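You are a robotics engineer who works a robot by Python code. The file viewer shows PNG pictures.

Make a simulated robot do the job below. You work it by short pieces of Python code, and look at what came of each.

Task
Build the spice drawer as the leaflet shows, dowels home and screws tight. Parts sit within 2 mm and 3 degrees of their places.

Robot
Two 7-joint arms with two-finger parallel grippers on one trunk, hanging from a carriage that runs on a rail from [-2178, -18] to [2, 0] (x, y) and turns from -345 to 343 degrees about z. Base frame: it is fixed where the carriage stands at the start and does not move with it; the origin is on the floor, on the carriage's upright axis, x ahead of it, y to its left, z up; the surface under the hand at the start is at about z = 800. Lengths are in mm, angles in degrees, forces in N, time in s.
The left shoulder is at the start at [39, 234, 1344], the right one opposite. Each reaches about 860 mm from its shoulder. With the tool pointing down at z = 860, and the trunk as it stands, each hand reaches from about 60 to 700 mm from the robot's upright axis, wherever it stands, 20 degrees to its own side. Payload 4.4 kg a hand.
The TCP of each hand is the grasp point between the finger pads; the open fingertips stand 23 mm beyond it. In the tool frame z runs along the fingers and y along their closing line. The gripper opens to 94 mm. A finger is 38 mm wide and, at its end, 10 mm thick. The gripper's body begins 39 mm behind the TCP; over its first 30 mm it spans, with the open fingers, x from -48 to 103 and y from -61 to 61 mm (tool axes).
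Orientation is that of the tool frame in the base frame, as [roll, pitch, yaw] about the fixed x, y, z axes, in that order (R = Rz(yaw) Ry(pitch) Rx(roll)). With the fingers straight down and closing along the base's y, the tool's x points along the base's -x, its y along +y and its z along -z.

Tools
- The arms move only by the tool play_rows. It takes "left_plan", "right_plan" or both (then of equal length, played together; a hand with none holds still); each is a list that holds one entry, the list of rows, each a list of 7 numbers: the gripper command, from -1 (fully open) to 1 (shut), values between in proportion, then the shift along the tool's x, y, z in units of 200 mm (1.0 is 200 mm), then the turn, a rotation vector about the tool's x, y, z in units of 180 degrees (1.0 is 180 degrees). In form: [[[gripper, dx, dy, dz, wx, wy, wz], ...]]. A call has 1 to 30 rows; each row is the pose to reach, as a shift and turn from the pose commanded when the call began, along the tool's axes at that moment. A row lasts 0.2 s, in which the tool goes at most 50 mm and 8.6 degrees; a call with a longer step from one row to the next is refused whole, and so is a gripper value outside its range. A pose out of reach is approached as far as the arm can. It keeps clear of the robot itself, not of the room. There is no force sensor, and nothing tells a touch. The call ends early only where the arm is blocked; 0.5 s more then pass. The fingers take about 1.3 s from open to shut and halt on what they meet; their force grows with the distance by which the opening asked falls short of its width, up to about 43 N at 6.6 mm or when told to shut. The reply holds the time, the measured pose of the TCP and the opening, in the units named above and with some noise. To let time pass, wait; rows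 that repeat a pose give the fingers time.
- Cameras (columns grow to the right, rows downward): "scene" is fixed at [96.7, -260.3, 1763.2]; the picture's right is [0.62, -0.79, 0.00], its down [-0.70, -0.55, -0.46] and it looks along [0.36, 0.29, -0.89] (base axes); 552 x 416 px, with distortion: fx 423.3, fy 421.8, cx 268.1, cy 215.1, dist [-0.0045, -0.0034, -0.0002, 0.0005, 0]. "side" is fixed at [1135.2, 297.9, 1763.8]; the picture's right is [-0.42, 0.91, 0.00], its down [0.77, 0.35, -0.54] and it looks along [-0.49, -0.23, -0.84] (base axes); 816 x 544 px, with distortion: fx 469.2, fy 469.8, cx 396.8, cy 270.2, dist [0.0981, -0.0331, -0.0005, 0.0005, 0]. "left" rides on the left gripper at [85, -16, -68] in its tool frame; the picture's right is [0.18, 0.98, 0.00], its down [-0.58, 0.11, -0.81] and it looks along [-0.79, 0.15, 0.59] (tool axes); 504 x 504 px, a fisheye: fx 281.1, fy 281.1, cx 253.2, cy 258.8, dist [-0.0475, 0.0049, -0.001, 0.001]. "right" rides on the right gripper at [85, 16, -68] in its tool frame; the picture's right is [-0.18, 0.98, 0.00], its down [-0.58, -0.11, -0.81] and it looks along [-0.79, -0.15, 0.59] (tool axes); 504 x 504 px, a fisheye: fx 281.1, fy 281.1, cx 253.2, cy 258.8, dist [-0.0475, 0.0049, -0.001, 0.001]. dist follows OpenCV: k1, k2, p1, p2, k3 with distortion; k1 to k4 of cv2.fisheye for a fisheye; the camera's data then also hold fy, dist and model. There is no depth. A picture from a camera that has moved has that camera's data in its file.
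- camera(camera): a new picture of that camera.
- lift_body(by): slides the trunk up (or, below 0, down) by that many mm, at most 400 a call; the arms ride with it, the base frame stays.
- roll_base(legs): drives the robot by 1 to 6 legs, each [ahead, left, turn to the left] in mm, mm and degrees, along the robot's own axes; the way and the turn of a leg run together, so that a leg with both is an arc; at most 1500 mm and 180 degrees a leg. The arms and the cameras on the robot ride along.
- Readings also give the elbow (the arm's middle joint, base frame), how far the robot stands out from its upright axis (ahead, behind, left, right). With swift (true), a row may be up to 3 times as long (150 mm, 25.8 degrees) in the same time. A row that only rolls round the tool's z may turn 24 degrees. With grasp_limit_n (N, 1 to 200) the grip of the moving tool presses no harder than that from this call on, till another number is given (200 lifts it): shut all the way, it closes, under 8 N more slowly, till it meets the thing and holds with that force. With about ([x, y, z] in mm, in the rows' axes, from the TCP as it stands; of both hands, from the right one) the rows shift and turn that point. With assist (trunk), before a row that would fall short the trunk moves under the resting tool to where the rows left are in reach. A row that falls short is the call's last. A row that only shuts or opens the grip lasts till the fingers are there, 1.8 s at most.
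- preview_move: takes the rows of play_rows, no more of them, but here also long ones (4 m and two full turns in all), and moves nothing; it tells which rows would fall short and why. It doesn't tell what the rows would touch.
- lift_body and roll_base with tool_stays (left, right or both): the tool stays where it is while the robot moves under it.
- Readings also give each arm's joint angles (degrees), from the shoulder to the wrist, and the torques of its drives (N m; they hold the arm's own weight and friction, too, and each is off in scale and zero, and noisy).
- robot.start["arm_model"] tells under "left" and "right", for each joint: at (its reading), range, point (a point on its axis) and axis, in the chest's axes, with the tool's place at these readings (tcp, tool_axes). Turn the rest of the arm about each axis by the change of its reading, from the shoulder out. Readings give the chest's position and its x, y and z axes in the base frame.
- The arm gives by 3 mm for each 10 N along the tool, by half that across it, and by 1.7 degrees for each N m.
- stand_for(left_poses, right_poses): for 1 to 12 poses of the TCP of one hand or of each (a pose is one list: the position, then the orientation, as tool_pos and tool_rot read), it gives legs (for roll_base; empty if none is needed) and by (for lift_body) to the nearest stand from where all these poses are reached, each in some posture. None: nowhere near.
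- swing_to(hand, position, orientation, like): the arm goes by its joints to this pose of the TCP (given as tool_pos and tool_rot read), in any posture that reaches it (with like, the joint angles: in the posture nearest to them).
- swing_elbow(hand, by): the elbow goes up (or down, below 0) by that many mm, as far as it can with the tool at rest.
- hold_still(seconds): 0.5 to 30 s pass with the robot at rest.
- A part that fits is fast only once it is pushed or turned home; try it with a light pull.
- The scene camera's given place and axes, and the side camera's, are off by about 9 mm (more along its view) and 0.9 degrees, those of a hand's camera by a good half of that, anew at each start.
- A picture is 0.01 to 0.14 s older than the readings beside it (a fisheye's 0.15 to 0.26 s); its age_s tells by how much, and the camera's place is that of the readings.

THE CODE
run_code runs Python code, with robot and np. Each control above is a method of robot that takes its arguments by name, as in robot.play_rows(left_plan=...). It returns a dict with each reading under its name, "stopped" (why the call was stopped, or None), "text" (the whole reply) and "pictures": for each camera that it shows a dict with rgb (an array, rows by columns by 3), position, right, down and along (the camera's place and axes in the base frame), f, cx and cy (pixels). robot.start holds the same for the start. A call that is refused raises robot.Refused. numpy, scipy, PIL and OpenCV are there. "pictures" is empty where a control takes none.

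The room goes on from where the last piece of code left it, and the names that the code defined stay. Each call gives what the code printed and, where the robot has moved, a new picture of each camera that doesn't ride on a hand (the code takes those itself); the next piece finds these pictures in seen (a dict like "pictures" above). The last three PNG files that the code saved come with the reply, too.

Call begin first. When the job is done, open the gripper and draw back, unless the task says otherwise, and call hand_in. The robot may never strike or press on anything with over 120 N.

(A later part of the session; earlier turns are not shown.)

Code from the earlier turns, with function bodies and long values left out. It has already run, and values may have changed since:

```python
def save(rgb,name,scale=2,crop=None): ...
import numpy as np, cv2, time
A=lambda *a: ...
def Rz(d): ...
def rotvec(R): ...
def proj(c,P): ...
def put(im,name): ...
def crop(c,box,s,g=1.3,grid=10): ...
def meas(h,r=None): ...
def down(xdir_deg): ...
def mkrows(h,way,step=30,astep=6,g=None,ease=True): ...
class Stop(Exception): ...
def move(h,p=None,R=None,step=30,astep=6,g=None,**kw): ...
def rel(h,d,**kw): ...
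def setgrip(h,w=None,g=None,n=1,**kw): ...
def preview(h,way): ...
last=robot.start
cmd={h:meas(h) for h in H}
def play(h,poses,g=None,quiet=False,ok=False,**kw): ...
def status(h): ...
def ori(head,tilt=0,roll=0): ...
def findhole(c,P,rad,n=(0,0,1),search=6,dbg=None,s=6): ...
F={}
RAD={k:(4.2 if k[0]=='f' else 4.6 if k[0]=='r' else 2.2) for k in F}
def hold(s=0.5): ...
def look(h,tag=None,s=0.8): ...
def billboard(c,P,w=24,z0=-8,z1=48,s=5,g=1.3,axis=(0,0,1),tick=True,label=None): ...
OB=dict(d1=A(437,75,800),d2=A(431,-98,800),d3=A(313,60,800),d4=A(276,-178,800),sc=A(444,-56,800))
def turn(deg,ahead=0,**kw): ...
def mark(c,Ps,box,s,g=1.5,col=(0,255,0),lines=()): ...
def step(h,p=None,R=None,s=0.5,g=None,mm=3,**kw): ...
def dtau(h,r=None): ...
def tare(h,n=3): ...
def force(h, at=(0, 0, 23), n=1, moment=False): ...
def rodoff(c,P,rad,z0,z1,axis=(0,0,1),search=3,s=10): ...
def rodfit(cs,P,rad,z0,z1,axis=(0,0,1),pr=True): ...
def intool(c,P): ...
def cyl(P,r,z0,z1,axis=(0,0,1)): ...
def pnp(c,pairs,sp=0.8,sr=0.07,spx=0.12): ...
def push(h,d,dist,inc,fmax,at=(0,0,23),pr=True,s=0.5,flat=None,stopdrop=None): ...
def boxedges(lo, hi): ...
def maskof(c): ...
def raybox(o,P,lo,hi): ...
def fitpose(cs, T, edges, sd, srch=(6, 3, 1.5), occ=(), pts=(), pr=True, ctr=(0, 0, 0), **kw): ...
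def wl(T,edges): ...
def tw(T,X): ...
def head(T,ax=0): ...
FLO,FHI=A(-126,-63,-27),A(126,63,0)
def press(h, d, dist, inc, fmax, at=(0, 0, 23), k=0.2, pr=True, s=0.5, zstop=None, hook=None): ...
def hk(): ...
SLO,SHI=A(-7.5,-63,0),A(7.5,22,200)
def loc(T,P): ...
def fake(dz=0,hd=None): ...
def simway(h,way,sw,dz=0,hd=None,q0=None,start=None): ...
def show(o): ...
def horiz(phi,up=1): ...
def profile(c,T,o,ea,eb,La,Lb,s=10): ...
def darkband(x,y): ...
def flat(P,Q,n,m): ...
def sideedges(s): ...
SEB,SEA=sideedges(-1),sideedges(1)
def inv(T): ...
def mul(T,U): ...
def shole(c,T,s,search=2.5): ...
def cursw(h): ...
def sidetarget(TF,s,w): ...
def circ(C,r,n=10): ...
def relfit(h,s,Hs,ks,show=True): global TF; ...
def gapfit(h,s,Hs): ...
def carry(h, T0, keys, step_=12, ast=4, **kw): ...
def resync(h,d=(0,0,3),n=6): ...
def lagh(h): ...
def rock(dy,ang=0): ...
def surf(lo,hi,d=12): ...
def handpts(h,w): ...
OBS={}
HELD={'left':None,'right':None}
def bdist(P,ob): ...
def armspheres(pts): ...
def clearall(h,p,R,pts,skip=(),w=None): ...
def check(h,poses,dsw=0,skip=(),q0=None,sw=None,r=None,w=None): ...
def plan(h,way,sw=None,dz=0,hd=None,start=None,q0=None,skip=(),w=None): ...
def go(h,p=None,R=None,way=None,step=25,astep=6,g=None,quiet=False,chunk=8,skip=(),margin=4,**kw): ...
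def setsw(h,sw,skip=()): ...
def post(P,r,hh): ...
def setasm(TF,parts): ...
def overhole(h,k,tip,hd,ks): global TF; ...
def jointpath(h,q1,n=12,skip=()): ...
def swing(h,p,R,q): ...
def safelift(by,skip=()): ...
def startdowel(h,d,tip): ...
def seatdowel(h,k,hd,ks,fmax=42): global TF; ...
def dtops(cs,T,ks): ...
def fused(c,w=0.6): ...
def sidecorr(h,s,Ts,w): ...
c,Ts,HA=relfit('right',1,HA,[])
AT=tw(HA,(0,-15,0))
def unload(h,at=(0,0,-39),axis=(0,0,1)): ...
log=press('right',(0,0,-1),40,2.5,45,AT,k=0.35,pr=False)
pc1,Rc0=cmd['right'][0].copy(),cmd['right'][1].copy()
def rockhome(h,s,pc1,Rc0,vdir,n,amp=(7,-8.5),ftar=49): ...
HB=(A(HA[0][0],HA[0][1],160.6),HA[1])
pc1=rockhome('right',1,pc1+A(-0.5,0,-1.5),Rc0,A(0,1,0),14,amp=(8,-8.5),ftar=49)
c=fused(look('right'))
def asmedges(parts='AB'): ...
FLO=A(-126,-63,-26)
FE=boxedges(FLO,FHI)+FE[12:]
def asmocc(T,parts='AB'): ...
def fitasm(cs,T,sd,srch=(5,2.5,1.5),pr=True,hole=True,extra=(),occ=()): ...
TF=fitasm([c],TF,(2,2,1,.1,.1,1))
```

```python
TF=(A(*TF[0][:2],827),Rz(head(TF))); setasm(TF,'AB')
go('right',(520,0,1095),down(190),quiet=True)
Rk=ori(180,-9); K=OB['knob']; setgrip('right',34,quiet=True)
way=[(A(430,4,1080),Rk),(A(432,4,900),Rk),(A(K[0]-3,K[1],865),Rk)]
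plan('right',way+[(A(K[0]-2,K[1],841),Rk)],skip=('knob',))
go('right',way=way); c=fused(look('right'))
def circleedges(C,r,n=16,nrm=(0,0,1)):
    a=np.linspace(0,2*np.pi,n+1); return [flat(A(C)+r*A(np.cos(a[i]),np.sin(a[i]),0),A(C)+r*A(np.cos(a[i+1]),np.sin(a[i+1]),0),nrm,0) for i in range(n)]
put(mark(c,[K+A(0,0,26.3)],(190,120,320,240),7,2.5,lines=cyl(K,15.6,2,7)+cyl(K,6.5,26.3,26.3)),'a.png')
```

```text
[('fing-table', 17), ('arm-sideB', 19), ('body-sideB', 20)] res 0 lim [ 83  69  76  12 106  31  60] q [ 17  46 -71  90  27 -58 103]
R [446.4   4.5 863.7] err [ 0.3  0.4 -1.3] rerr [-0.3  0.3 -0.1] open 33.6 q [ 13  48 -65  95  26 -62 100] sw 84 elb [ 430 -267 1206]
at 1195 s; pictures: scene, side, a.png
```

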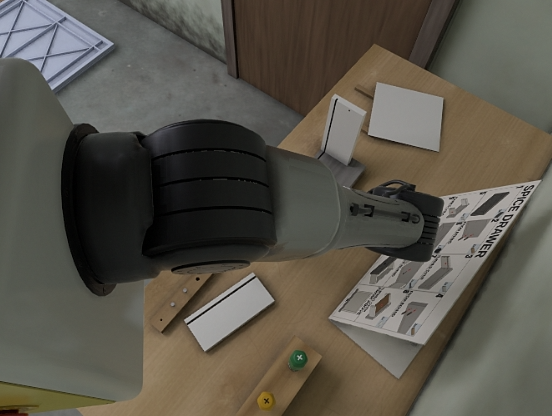

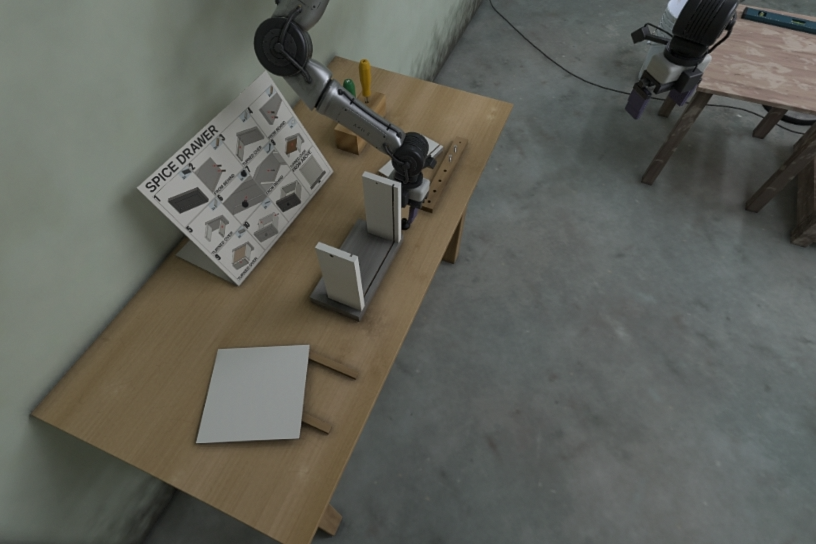

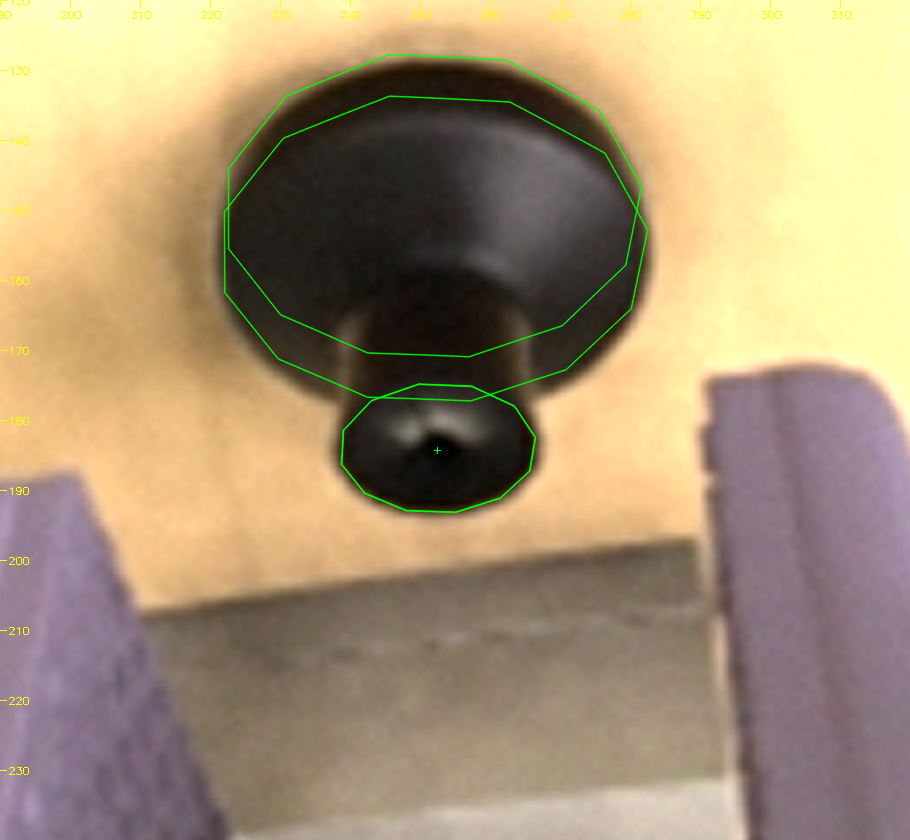

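```python
go('right',(K[0]-2.8,K[1],845),Rk,step=6,skip=('knob',),quiet=True); tare('right',2)
log=push('right',(0,0,-1),6,2,2,pr=False); print([round(l[1],1) for l in log])
setgrip('right',g=1,grasp_limit_n=20); del OBS['knob']; zk=cmd['right'][0][2]
rel('right',(0,0,10),step=4,quiet=True); rel('right',(-5,0,30),step=8,quiet=True)
KT=A(343,-12,800)
go('right',(KT[0]-2.8,KT[1],zk+40),quiet=True); go('right',(KT[0]-2.8,KT[1],zk+3),step=6,quiet=True); tare('right',2)
log=push('right',(0,0,-1),6,0.7,1.2,pr=False); print([round(l[1],1) for l in log],cmd['right'][0][2]-zk)
setgrip('right',34,quiet=True); rel('right',(0,0,35),step=6,quiet=True); setgrip('right',94,grasp_limit_n=200,quiet=True); ck1=fused(look('right'))
go('right',(KT[0]-10,KT[1],885),ori(270,0),quiet=True); ck2=fused(look('right'))
go('right',(KT[0]-10,KT[1]+5,885),ori(345,0),quiet=True); ck3=fused(look('right'))
put(np.hstack([mark(c,[KT+A(0,0,26.3)],(150,90,350,250),2.6,1.8,lines=cyl(KT,15.6,2,7)+cyl(KT,6.7,26.3,26.3)) for c in (ck1,ck2,ck3)]),'a.png')
```

```text
[np.float64(-0.5), np.float64(-0.3), np.float64(-0.0)]
R [447.2   3.8 838. ] err [ 0.9 -0.3 -1. ] rerr [-0.3  0.2 -0.1] open 13.5 q [ 13  45 -65  89  26 -59  99] sw 84 elb [ 421 -255 1197]
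[np.float64(-0.3), np.float64(-1.2), np.float64(0.3), np.float64(-0.1), np.float64(0.2), np.float64(3.3)] -1.2000000000000455
at 1227 s; pictures: scene, side, a.png
```

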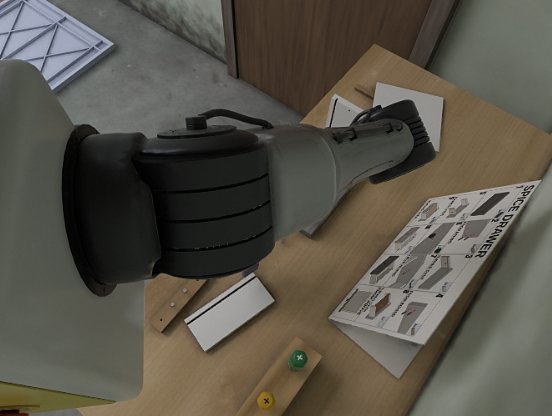

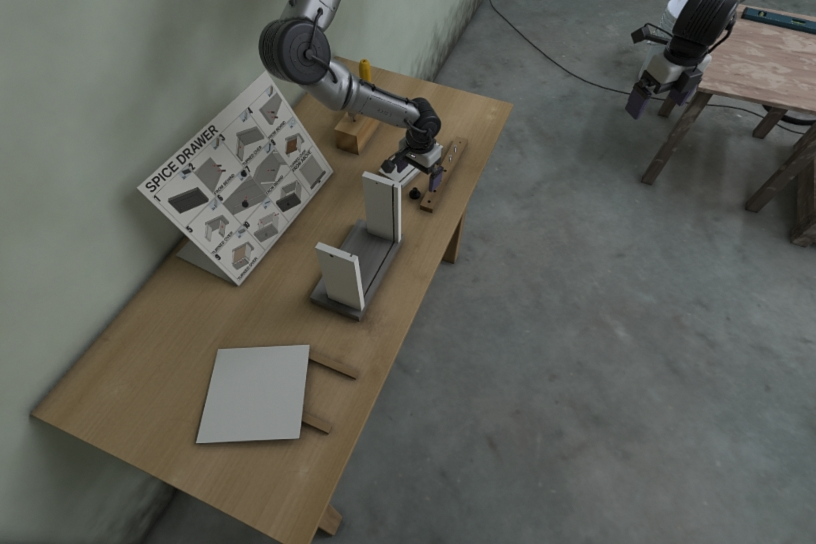

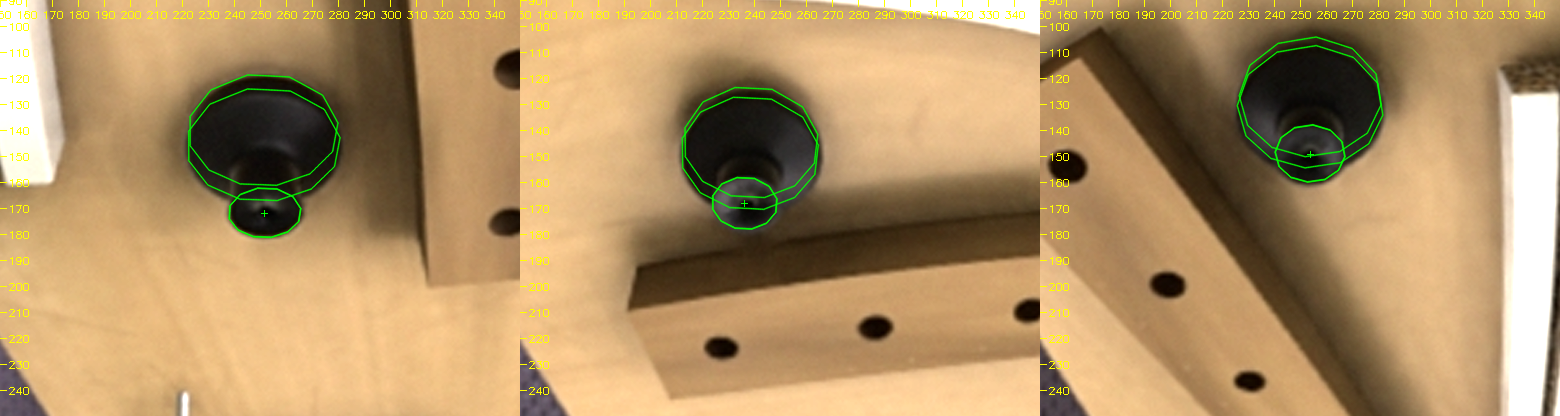

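```python
RAD.update(r1=4.3,r2=4.3,r3=4.3,r4=4.3)
def byrack(c):
    pr=[]; m=maskof(c)
    for k in ('r1','r2','r3','r4'):
        uv=proj(c,F[k]+A([[0,0,0],[7,0,0],[-7,0,0],[0,7,0],[0,-7,0]])).round().astype(int)
        if (uv<0).any() or (uv>503).any() or not m[uv[:,1],uv[:,0]].all(): continue
        o=findhole(c,F[k],4.3,search=3)
        if o['rms']<0.3: pr.append((F[k],o['uv']))
    c2=pnp(c,pr); print(len(pr),(c2['T'][0]-c['T'][0]).round(2),end=' '); return c2
cks=[byrack(c) for c in (ck1,ck2,ck3)]
KT=rodfit(cks,KT,15.6,2,5); OBS['knob']=post(KT,16,27)
go('right',(340,30,1000),down(270),quiet=True)
go('right',(390,230,1110),down(215))
print(Rz(-30)@A(last['right_elbow']))
```

```text
3 [-0.25 -0.27  0.16] 2 [ 0.29 -0.05 -0.67] 4 [ 0.5  -0.31 -0.14] rod [342.78 -12.02 800.  ] res [-0.1  0.  -0.1] w 31.93
R [ 391.   231.  1109.6] err [ 1.   1.  -0.4] rerr [-0.4 -0.1 -0.1] open 93.8 q [ 50  32 -72 108  57 -95  79] sw 67 elb [ 500  -75 1260]
[ 395.61 -314.78 1260.4 ]
at 1233 s; pictures: scene, side
```

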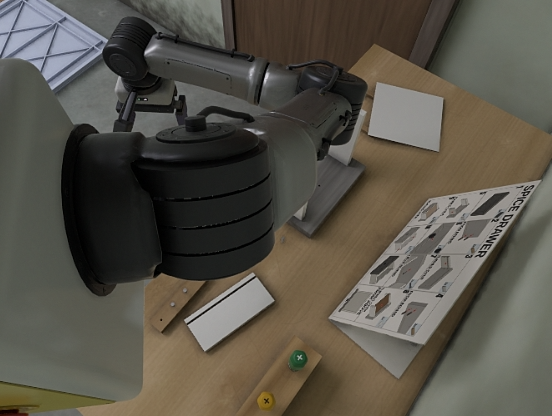

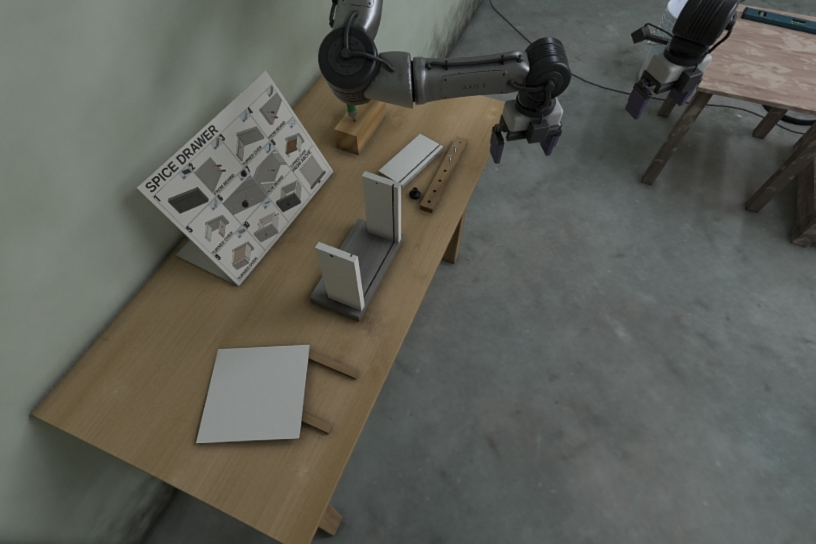

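```python
turn(-33)
setsw('right',45)
go('right',(560,-100,1160),down(175),quiet=True); setsw('right',30)
go('right',(600,-240,1200),down(170))
safelift(-60)
print(last['chest position'])
go('left',(400,120,1060),down(180)); resync('left',n=4)
S=OB['sc']; Rs=ori(180,-9); setgrip('left',24,quiet=True)
way=[(A(400,-40,960),Rs),(A(S[0]+4,S[1],875),Rs)]
plan('left',way+[(A(S[0]+5,S[1],843),Rs)],skip=('kscrew',))
```

```text
['time: 1235.5', 'trunk travel left (down, up): [-606.0, 164.0]', 'robot x, y, heading: [1.1, -0.3, 11.7]', 'stands out: [491.0, 94.0, 542.0, 481.0]', 'chest position: [-2.7, -0.1, 1469.5]', 'chest axes: [[0.9791, 0.2036, 0.0], [-0.2036, 0.9791, 0.0002], [0.0001, -0.0002, 1.0]]']
L [ 381.2  283.9 1115.4] err [0. 0. 0.] rerr [0. 0. 0.] open 94.0 q [ 38  41 -57 114  54 -99  58] sw 63 elb [ 139  503 1246]
R [ 452.4  -21.6 1109. ] err [0. 0. 0.] rerr [0. 0. 0.] open 93.8 q [ 50  32 -72 108  57 -95  79] sw 67 elb [ 375 -342 1262]
sw 67 -> 46
sw 59 -> 42
R [ 600.3 -230.3 1198.6] err [ 0.3  9.7 -1.4] rerr [0.7 0.2 0.6] open 93.8 q [  47   48  -43   94   64 -103   53] sw 62 elb [ 346 -435 1304]
right arm-wall -8.358157448756401
Traceback (most recent call last):
  File "code109", line 5, in <module>
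    safelift(-60)
    ~~~~~~~~^^^^^
  File "code84", line 7, in safelift
    if min(o.values())<10 and by<0: print(h,min(o,key=o.get),min(o.values())); raise Stop('lift clearance')
                                                                               ^^^^^^^^^^^^^^^^^^^^^^^^^^^^
Stop: lift clearance
at 1242 s; pictures: scene, side
```

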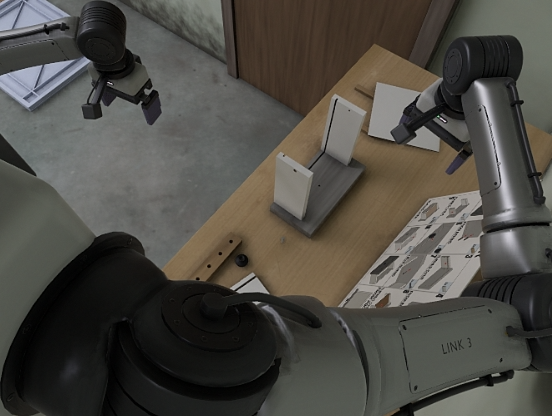

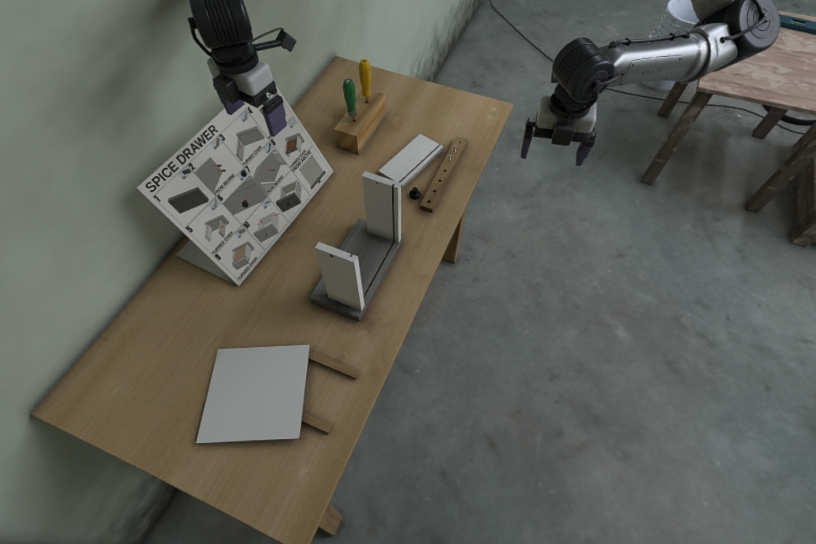

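```python
print(dtau('right'))
move('right',cmd['right'][0]+A(10,70,-20),step=15); hold(); print(dtau('right'))
lib17=r'''
def go(h,p=None,R=None,way=None,step=25,astep=6,g=None,quiet=False,chunk=8,skip=(),margin=4,**kw):
    poses=mkrows(h,way or [(p,R)],step,astep)
    pv=preview(h,poses if len(poses)<=30 else [poses[int(round(i))] for i in np.linspace(0,len(poses)-1,30)])
    if 'every row is in reach' not in pv and kw.get('assist') is None: print('PREVIEW',pv); raise Stop('preview')
    while poses:
        n=min(chunk,len(poses))
        while True:
            ch=poses[:n]
            far=sum(np.linalg.norm(b[0]-a[0])/20+np.linalg.norm(rotvec(b[1].T@a[1]))/5 for a,b in zip([cmd[h]]+ch[:-1],ch))*3.0
            os_=[check(h,ch,d,skip) for d in ((0,) if far<2 else (min(far,28),-min(far,28)))]; o=min(os_,key=lambda o:o[0][0][1])
            if o[0][0][1]>=margin: break
            if n==1: print('CLEARANCE',round(far),o); status(h); raise Stop('clearance')
            n=n//2
        poses=poses[n:]; play(h,ch,g,quiet=True,**kw)
    if not quiet: status(h)
'''
open('lib17.py','w').write(lib17); exec(lib17)
```

```text
[ 0.16 14.11  1.59 -0.8  -0.04 -0.05  0.01]
R [ 609.2 -169.1 1179.9] err [-0.8  0.9 -0.1] rerr [0.1 0.1 0.2] open 93.8 q [  49   39  -46   90   59 -103   57] sw 59 elb [ 371 -383 1285]
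[-0.1   0.56  0.02 -0.13 -0.05 -0.02  0.01]
at 1244 s; pictures: scene, side
```

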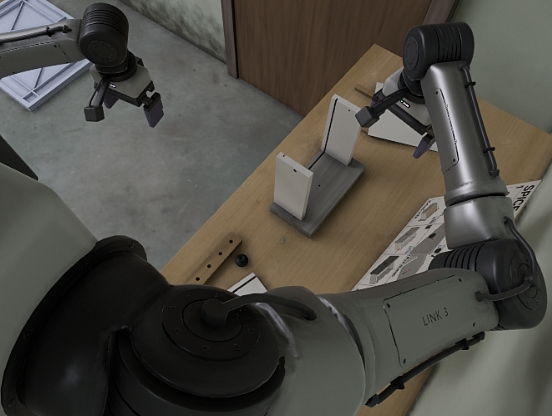

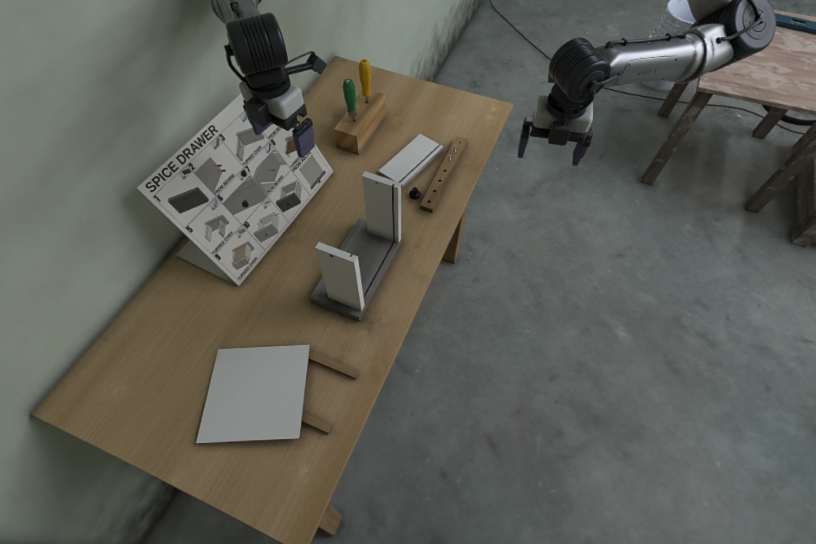

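```python
safelift(-55)
print(last['chest position'])
go('left',(400,120,1060),down(180)); resync('left',n=4)
S=OB['sc']; Rs=ori(180,-9); setgrip('left',24,quiet=True)
way=[(A(400,-40,960),Rs),(A(S[0]+4,S[1],875),Rs)]
plan('left',way+[(A(S[0]+5,S[1],843),Rs)],skip=('kscrew',))
```

```text
L [ 382.2  284.  1059.3] err [ 1.   0.1 -1.1] rerr [ 0.  -0.1 -0.1] open 94.0 q [ 38  41 -57 114  54 -99  58] sw 63 elb [ 138  501 1191]
R [ 611.4 -170.1 1125.3] err [ 1.4 -0.1  0.3] rerr [0.2 0.1 0.2] open 93.8 q [  50   39  -47   90   59 -102   57] sw 60 elb [ 370 -388 1234]
[-0.5, -0.2, 1413.7]
L [ 400.3  119.2 1060.7] err [ 0.3 -0.8  0.7] rerr [ 0.2 -0.1  0. ] open 94.0 q [  46   20  -69  107   51 -103   62] sw 56 elb [ 229  393 1169]
resync [-0.66 -0.05 -0.4   0.1  -0.1  -0.  ] [0.13 0.2  0.33]
[('arm-sideB', 18), ('body-sideB', 19), ('fing-table', 19)] res 0 lim [107  11  58  38 115  13  99] q [ 41 -12 -89  48  36 -64  60]
at 1253 s; pictures: scene, side
```

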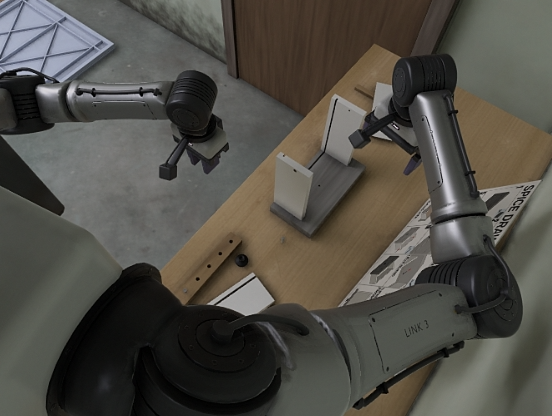

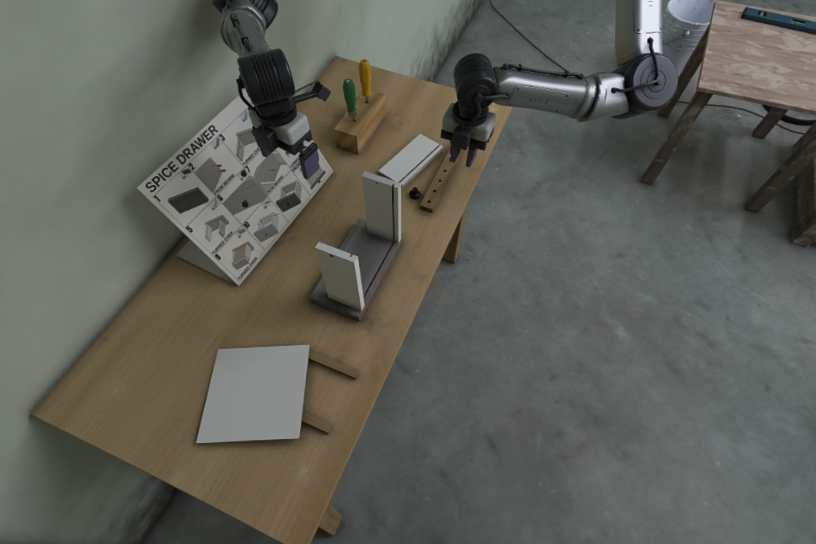

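```python
go('left',(415,-45,900),ori(150,-9),quiet=True); go('left',(430,-50,865),ori(140,-14),quiet=True,step=12); c1=fused(look('left'))
go('left',(430,-66,865),ori(215,-14),quiet=True,step=12); c2=fused(look('left'))
go('left',(S[0]+4,S[1],868),Rs,step=10); c3=fused(look('left'))
put(np.hstack([billboard(c,S,20,-5,42,14,1.2)[0] for c in (c1,c2,c3)]+[cv2.resize(crop(c3,(210,130,300,225),6,1.3),(620,658))]),'a.png')
```

```text
L [447.5 -58.3 868.1] err [-0.  -0.3  0.1] rerr [0.  0.  0.1] open 24.0 q [ 37 -11 -78  55  27 -72  57] sw 43 elb [ 231  183 1129]
at 1264 s; pictures: scene, side, a.png
```

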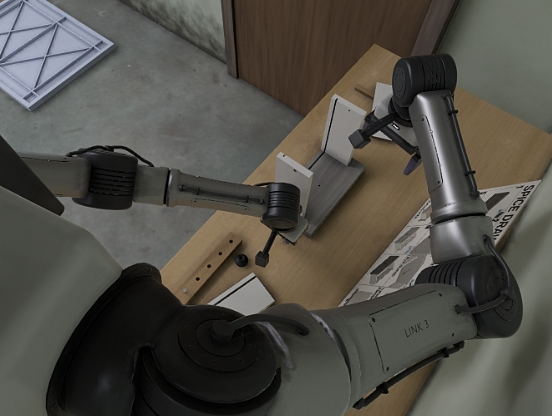

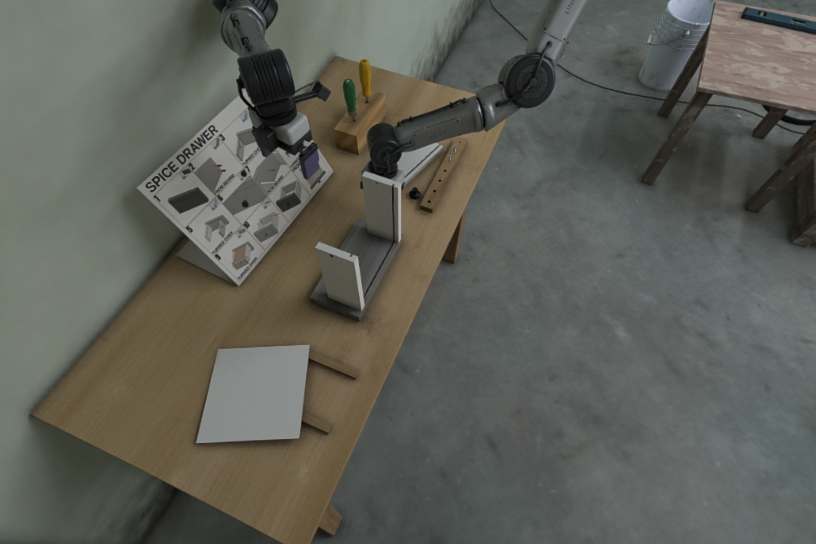

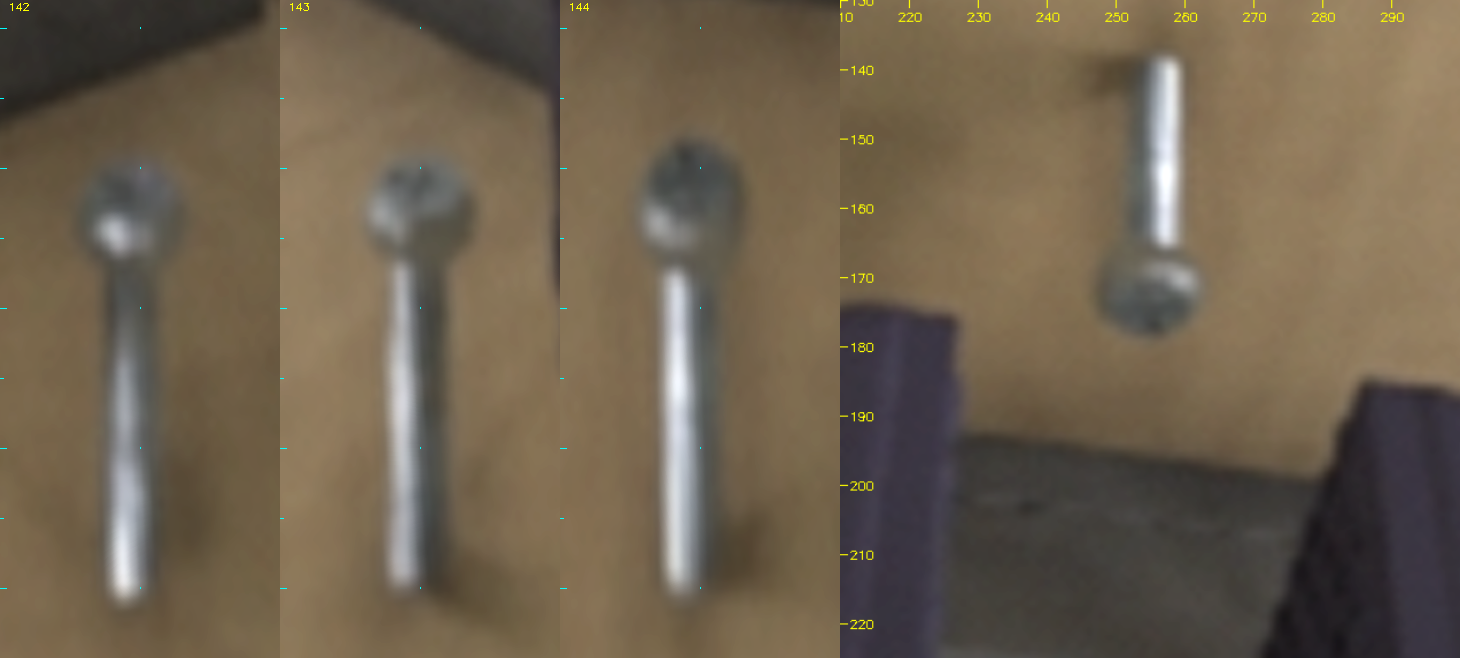

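```python
S=rodfit([c1,c2,c3],S,3.8,25.5,27.5)
Hd=S+A(0,0,26.5); p=Hd-Rs@A(8,0,16)+(cmd['left'][0]-c3['T'][0])
go('left',p+A(0,0,12),Rs,step=5,skip=('kscrew',),quiet=True); go('left',p,Rs,step=4,skip=('kscrew',),quiet=True); setgrip('left',15,quiet=True)
for it in range(3):
    c=fused(look('left')); off,w,ex,g=rodoff(c,S,3.8,25.5,27.5,search=2); off2=rodoff(c,S,1.95,3,16,search=2)[0]; q=intool(c,Hd+ex*off); print(q,off,w,off2)
    if abs(q[1])<0.25: break
    step('left',cmd['left'][0]+cmd['left'][1][:,1]*q[1])
a=crop(c,(220,150,290,240),8,1.5)
setgrip('left',g=1,grasp_limit_n=20); c2=look('left')
put(np.hstack([a,crop(c2,(220,150,290,240),8,1.5)]),'a.png')
```

```text
rod [443.09 -58.38 800.  ] res [-0.2 -0.2  0.6] w 7.1
[ 7.82  0.42 15.78] -0.4576554460968003 7.517793416532667 -0.3297320957935904
[ 7.86  0.38 15.77] -0.7164141056162356 7.578213662856146 -0.5456758960437705
[ 8.04 -0.12 15.63] -0.6559399101780918 7.414725974063412 -0.34649019854522656
L [448.1 -58.5 843. ] err [-0.6 -1.1 -0.4] rerr [ 0.  -0.   0.2] open 6.9 q [ 36 -13 -78  48  26 -67  55] sw 43 elb [ 225  169 1123]
at 1273 s; pictures: scene, side, a.png
```

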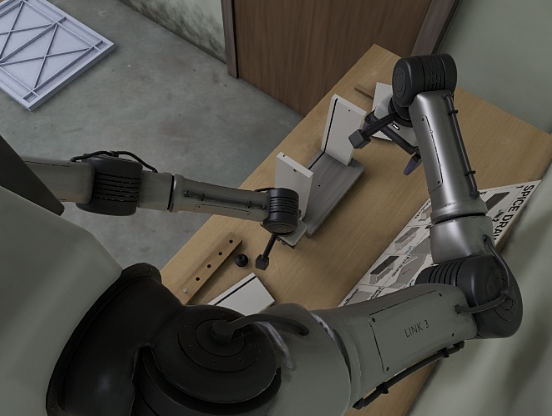

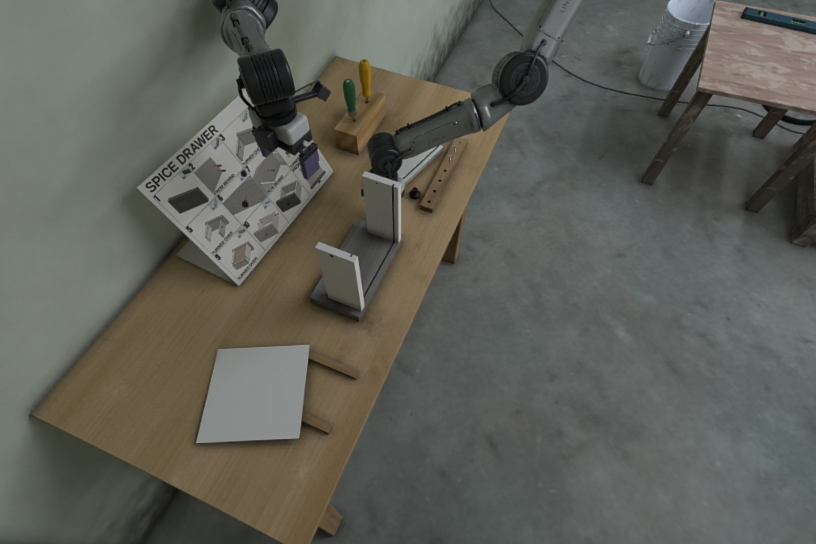

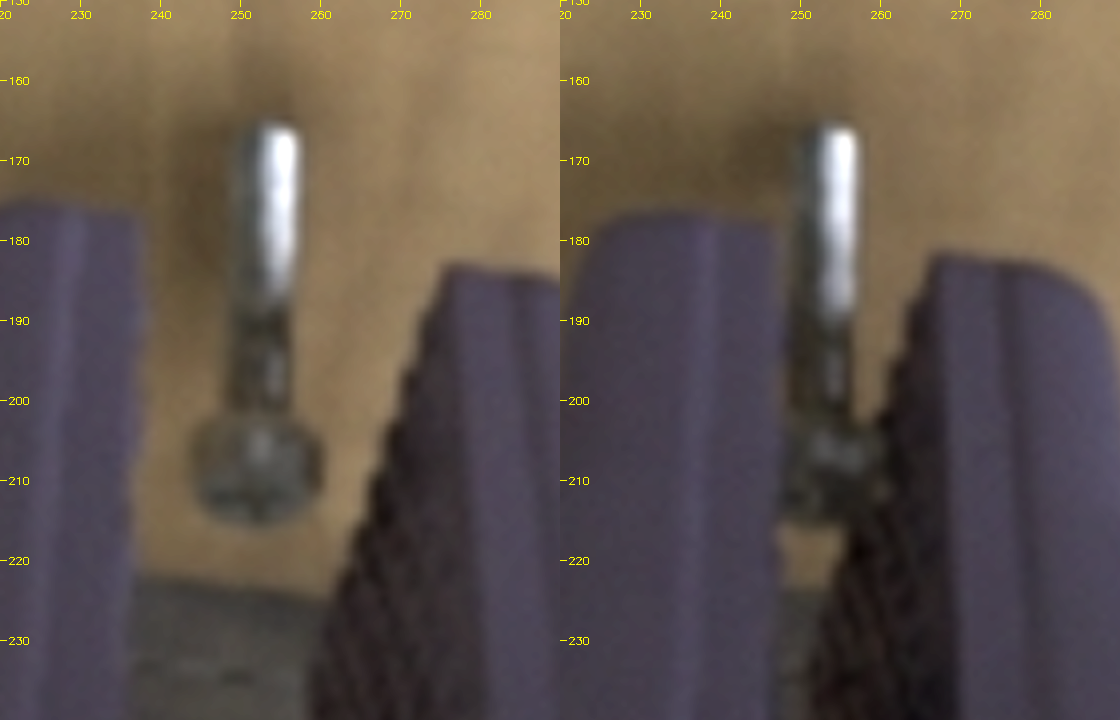

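```python
import inspect, os
status('left'); status('right')
print(os.listdir('/workdir/runs/start0')[:80])
print(list(OBS.keys()), HELD.keys())
```

```text
L [448.1 -58.6 843. ] err [-0.6 -1.2 -0.4] rerr [ 0.  -0.   0.2] open 6.9 q [ 36 -13 -78  48  26 -67  55] sw 43 elb [ 225  169 1123]
R [ 609.8 -170.2 1124.5] err [-0.2 -0.2 -0.5] rerr [0.2 0.1 0.2] open 93.8 q [  50   39  -47   90   59 -102   57] sw 60 elb [ 370 -386 1231]
['now.json', 'lib13.py', '.link', 'r.png', 'lib9.py', 'lib3.py', '.new', 'lib12.py', 'a.png', 'lib4.py', '.mark', 'lib8.py', 'c.png', 's.png', 'lib11.py', '.shown', 'lib10.py', 'lib6.py', 'l.png', 'lib15.py', 'lib15b.py', 'lib14.py', 'lib2.py', 'printed.txt', 'lib5.py', 'lib7.py', 'pics', 'lib16.py', 'lib1.py', 'lib17.py', 'b.png']
['table', 'block', 'green', 'yellow', 'rack', 'rscrews', 'kscrew', 'back', 'bottom', 'front', 'sideB', 'sideA', 'knob'] dict_keys(['left', 'right'])
at 1273 s; pictures: none, as the robot has not moved
```

```python
c0=look('left')
p,R=cmd['left']; print(p)
del OBS['kscrew']
go('left',p+A(0,0,25),R,step=8)
c1=look('left')
print(last['left_opening'])
im=np.hstack([crop(c0,(190,120,320,260),4,1.5),crop(c1,(190,120,320,260),4,1.5)])
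put(im,'a.png') if False else None
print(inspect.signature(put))
from PIL import Image
Image.fromarray(im).save('a.png')
save(c1['rgb'],'l.png',1.5)
```

```text
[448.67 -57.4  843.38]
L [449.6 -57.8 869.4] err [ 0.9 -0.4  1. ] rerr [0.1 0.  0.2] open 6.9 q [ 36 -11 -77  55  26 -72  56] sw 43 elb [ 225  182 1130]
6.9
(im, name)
at 1276 s; pictures: scene, side, a.png, l.png
```

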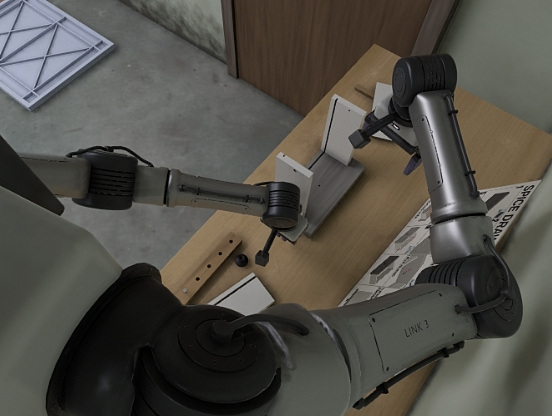

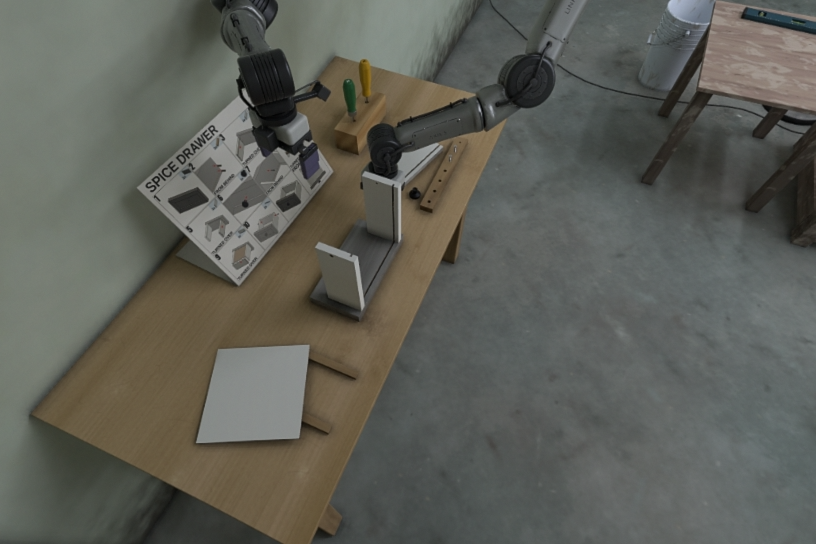

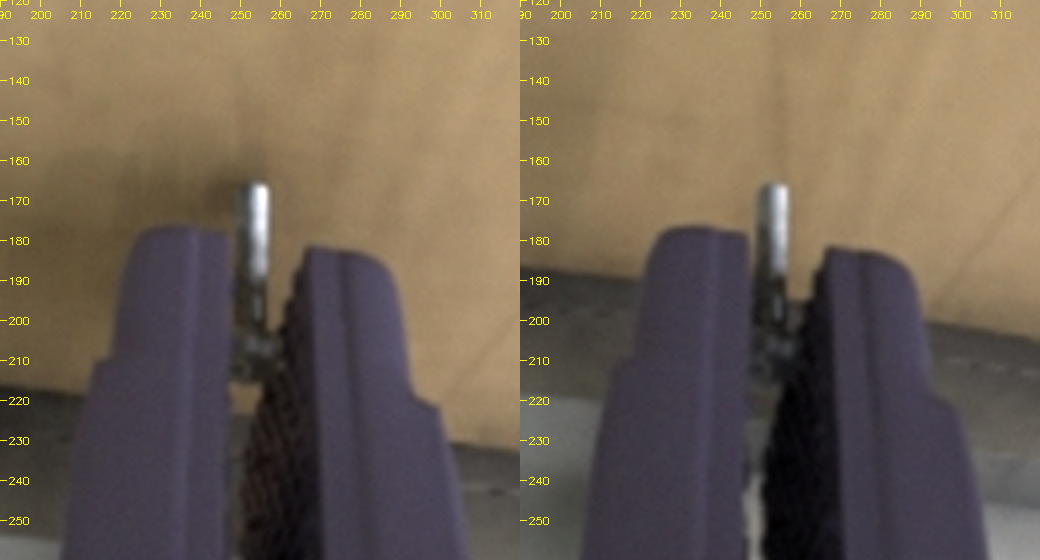

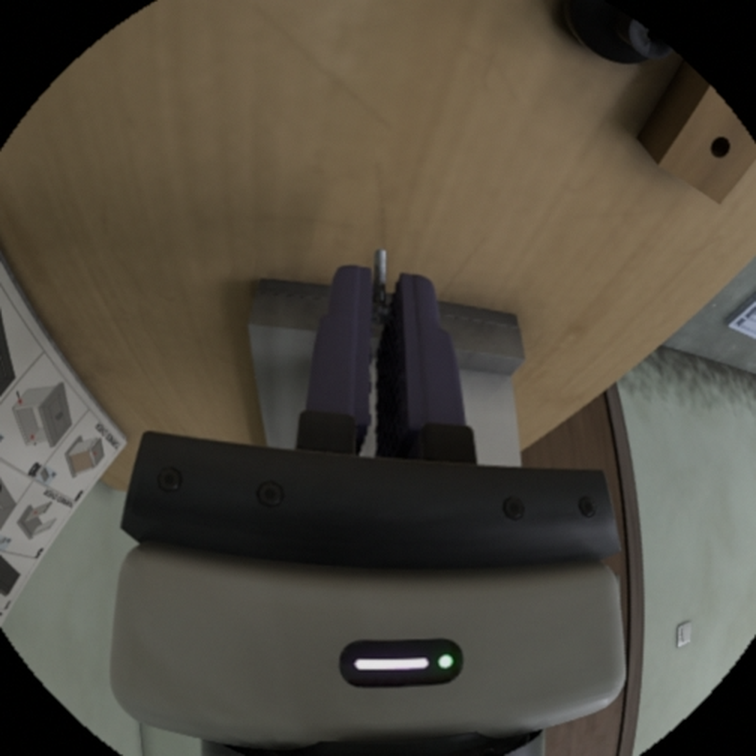

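```python
KS_IMG=c1
HELD['left']=surf((6,-3,12),(15,3,43),6)
go('left',A(420,-20,900),Rs,step=15)
go('left',A(380,140,930),Rs,step=25)
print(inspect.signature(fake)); print(last['robot x, y, heading'], {k:v for k,v in last.items() if 'stand' in k or 'chest' in k})
print(TF[0],head(TF),KT)
for s in (-1,1):
  for hd_ in (11.7,30,45):
    for dz in (0,100):
        g0=tw(TF,(-102.5*s,-10,200-14)); g1=g0+A(KT[0]-TF[0][0],KT[1]-TF[0][1],35)
        print(s,hd_,dz,end=' ')
        plan('right',[(g0+A(0,0,35),down(270)),(g1,down(270))],sw=45,dz=dz,hd=hd_,start=(g0,down(270)),q0=A(50,39,-47,90,59,-80,-20),skip=('sideA','sideB'))
```

```text
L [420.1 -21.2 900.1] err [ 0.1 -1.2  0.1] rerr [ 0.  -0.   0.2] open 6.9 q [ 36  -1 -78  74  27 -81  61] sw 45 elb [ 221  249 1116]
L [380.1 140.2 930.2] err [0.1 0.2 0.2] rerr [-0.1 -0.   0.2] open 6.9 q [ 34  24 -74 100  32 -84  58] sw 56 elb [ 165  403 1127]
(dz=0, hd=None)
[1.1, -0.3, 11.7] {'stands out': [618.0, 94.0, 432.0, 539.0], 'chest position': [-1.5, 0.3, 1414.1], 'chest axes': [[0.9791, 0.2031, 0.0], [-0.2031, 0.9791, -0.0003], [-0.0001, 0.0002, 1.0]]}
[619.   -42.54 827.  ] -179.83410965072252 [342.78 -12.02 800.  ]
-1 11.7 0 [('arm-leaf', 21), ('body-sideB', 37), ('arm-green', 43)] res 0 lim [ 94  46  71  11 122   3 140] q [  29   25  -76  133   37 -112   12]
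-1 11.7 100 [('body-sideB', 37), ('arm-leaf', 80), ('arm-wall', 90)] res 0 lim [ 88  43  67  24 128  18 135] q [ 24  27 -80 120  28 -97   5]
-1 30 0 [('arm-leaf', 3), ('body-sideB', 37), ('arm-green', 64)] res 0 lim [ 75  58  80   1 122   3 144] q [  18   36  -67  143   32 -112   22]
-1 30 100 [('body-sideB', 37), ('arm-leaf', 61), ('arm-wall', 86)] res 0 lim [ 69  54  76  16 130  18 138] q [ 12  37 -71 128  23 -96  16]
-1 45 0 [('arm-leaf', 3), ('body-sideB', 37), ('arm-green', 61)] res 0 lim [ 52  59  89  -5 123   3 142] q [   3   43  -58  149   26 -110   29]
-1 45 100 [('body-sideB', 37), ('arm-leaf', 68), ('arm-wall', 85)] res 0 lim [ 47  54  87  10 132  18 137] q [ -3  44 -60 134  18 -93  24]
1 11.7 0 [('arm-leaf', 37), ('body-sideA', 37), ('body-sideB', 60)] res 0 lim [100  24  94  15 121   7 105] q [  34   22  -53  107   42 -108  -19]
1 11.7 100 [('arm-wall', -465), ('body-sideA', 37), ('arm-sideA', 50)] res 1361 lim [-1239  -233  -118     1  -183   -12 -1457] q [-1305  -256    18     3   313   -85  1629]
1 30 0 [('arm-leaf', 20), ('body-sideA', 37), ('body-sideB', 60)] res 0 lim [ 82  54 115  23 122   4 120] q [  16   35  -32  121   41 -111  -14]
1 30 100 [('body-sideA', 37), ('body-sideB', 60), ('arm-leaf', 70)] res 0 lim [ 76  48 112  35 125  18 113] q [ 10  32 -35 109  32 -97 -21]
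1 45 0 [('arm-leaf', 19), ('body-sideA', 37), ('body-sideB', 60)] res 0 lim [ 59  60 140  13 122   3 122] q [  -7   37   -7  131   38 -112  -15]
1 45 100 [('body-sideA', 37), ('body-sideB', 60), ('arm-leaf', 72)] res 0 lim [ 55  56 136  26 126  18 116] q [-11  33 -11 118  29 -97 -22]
at 1279 s; pictures: scene, side
```

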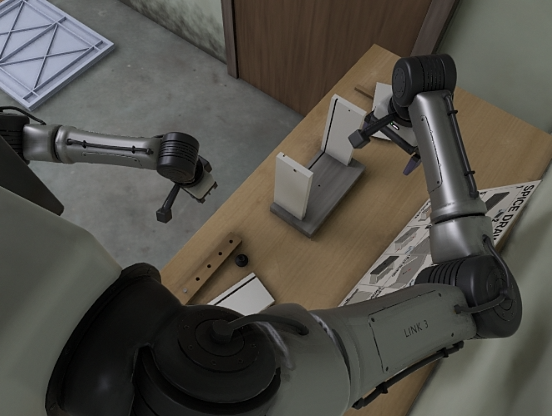

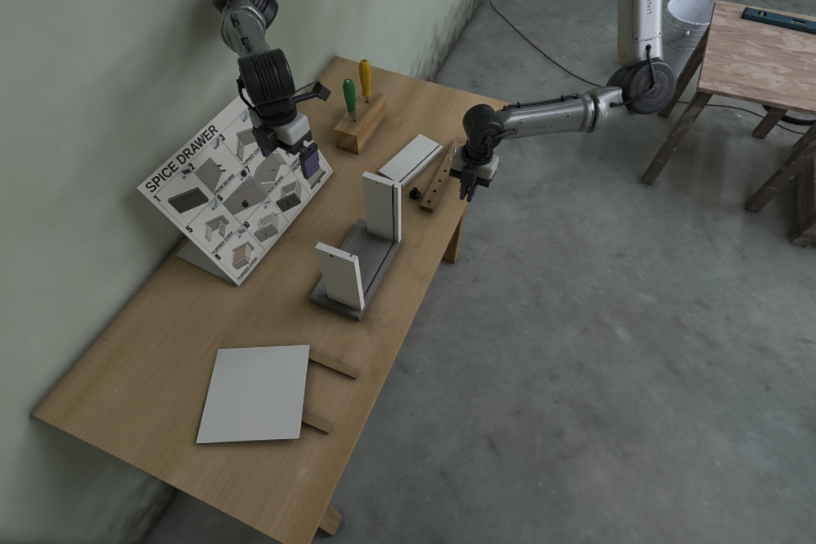

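```python
safelift(100)
go('left',A(400,190,930),Rs)
setsw('right',45)
gB=tw(TF,(102.5,-10,200-24)); print(gB)
go('right',way=[(A(560,-80,1130),down(220)),(A(430,-20,1100),down(270))])
cr1=look('right')
print(cr1['T'][0])
T1=fitasm([fused(cr1)],TF,(3,3,0.01,0.01,0.01,1))
put(mark(fused(cr1),[TF[0],KT+A(0,0,26.3)],(0,0,504,504),2,lines=wl(T1,asmedges())),'r.png')
```

```text
L [ 379.6  139.8 1029.2] err [-0.4 -0.2 -0.8] rerr [ 0.  -0.   0.1] open 6.9 q [ 34  24 -74 101  32 -83  59] sw 57 elb [ 167  403 1228]
R [ 609.7 -170.  1223.4] err [-0.3  0.  -1.6] rerr [0.2 0.2 0.3] open 93.8 q [  50   39  -47   90   59 -102   57] sw 60 elb [ 373 -386 1332]
L [400.5 191.8 930.9] err [0.5 1.8 0.9] rerr [ 0.  -0.   0.2] open 6.9 q [ 31  24 -74  81  31 -66  49] sw 61 elb [ 156  400 1212]
sw 60 -> 45
[ 516.47  -32.84 1003.  ]
R [ 429.2  -19.6 1099.5] err [-0.8  0.4 -0.5] rerr [-0.1 -0.3 -0.1] open 93.8 q [ 40  30 -68 106  47 -94 -12] sw 60 elb [ 338 -332 1258]
[ 429.84  -20.33 1100.22]
asm [619.21 -41.06 827.01] head -179.79 up [-0.02  0.01 57.3 ] holes 1
at 1288 s; pictures: scene, side, r.png
```

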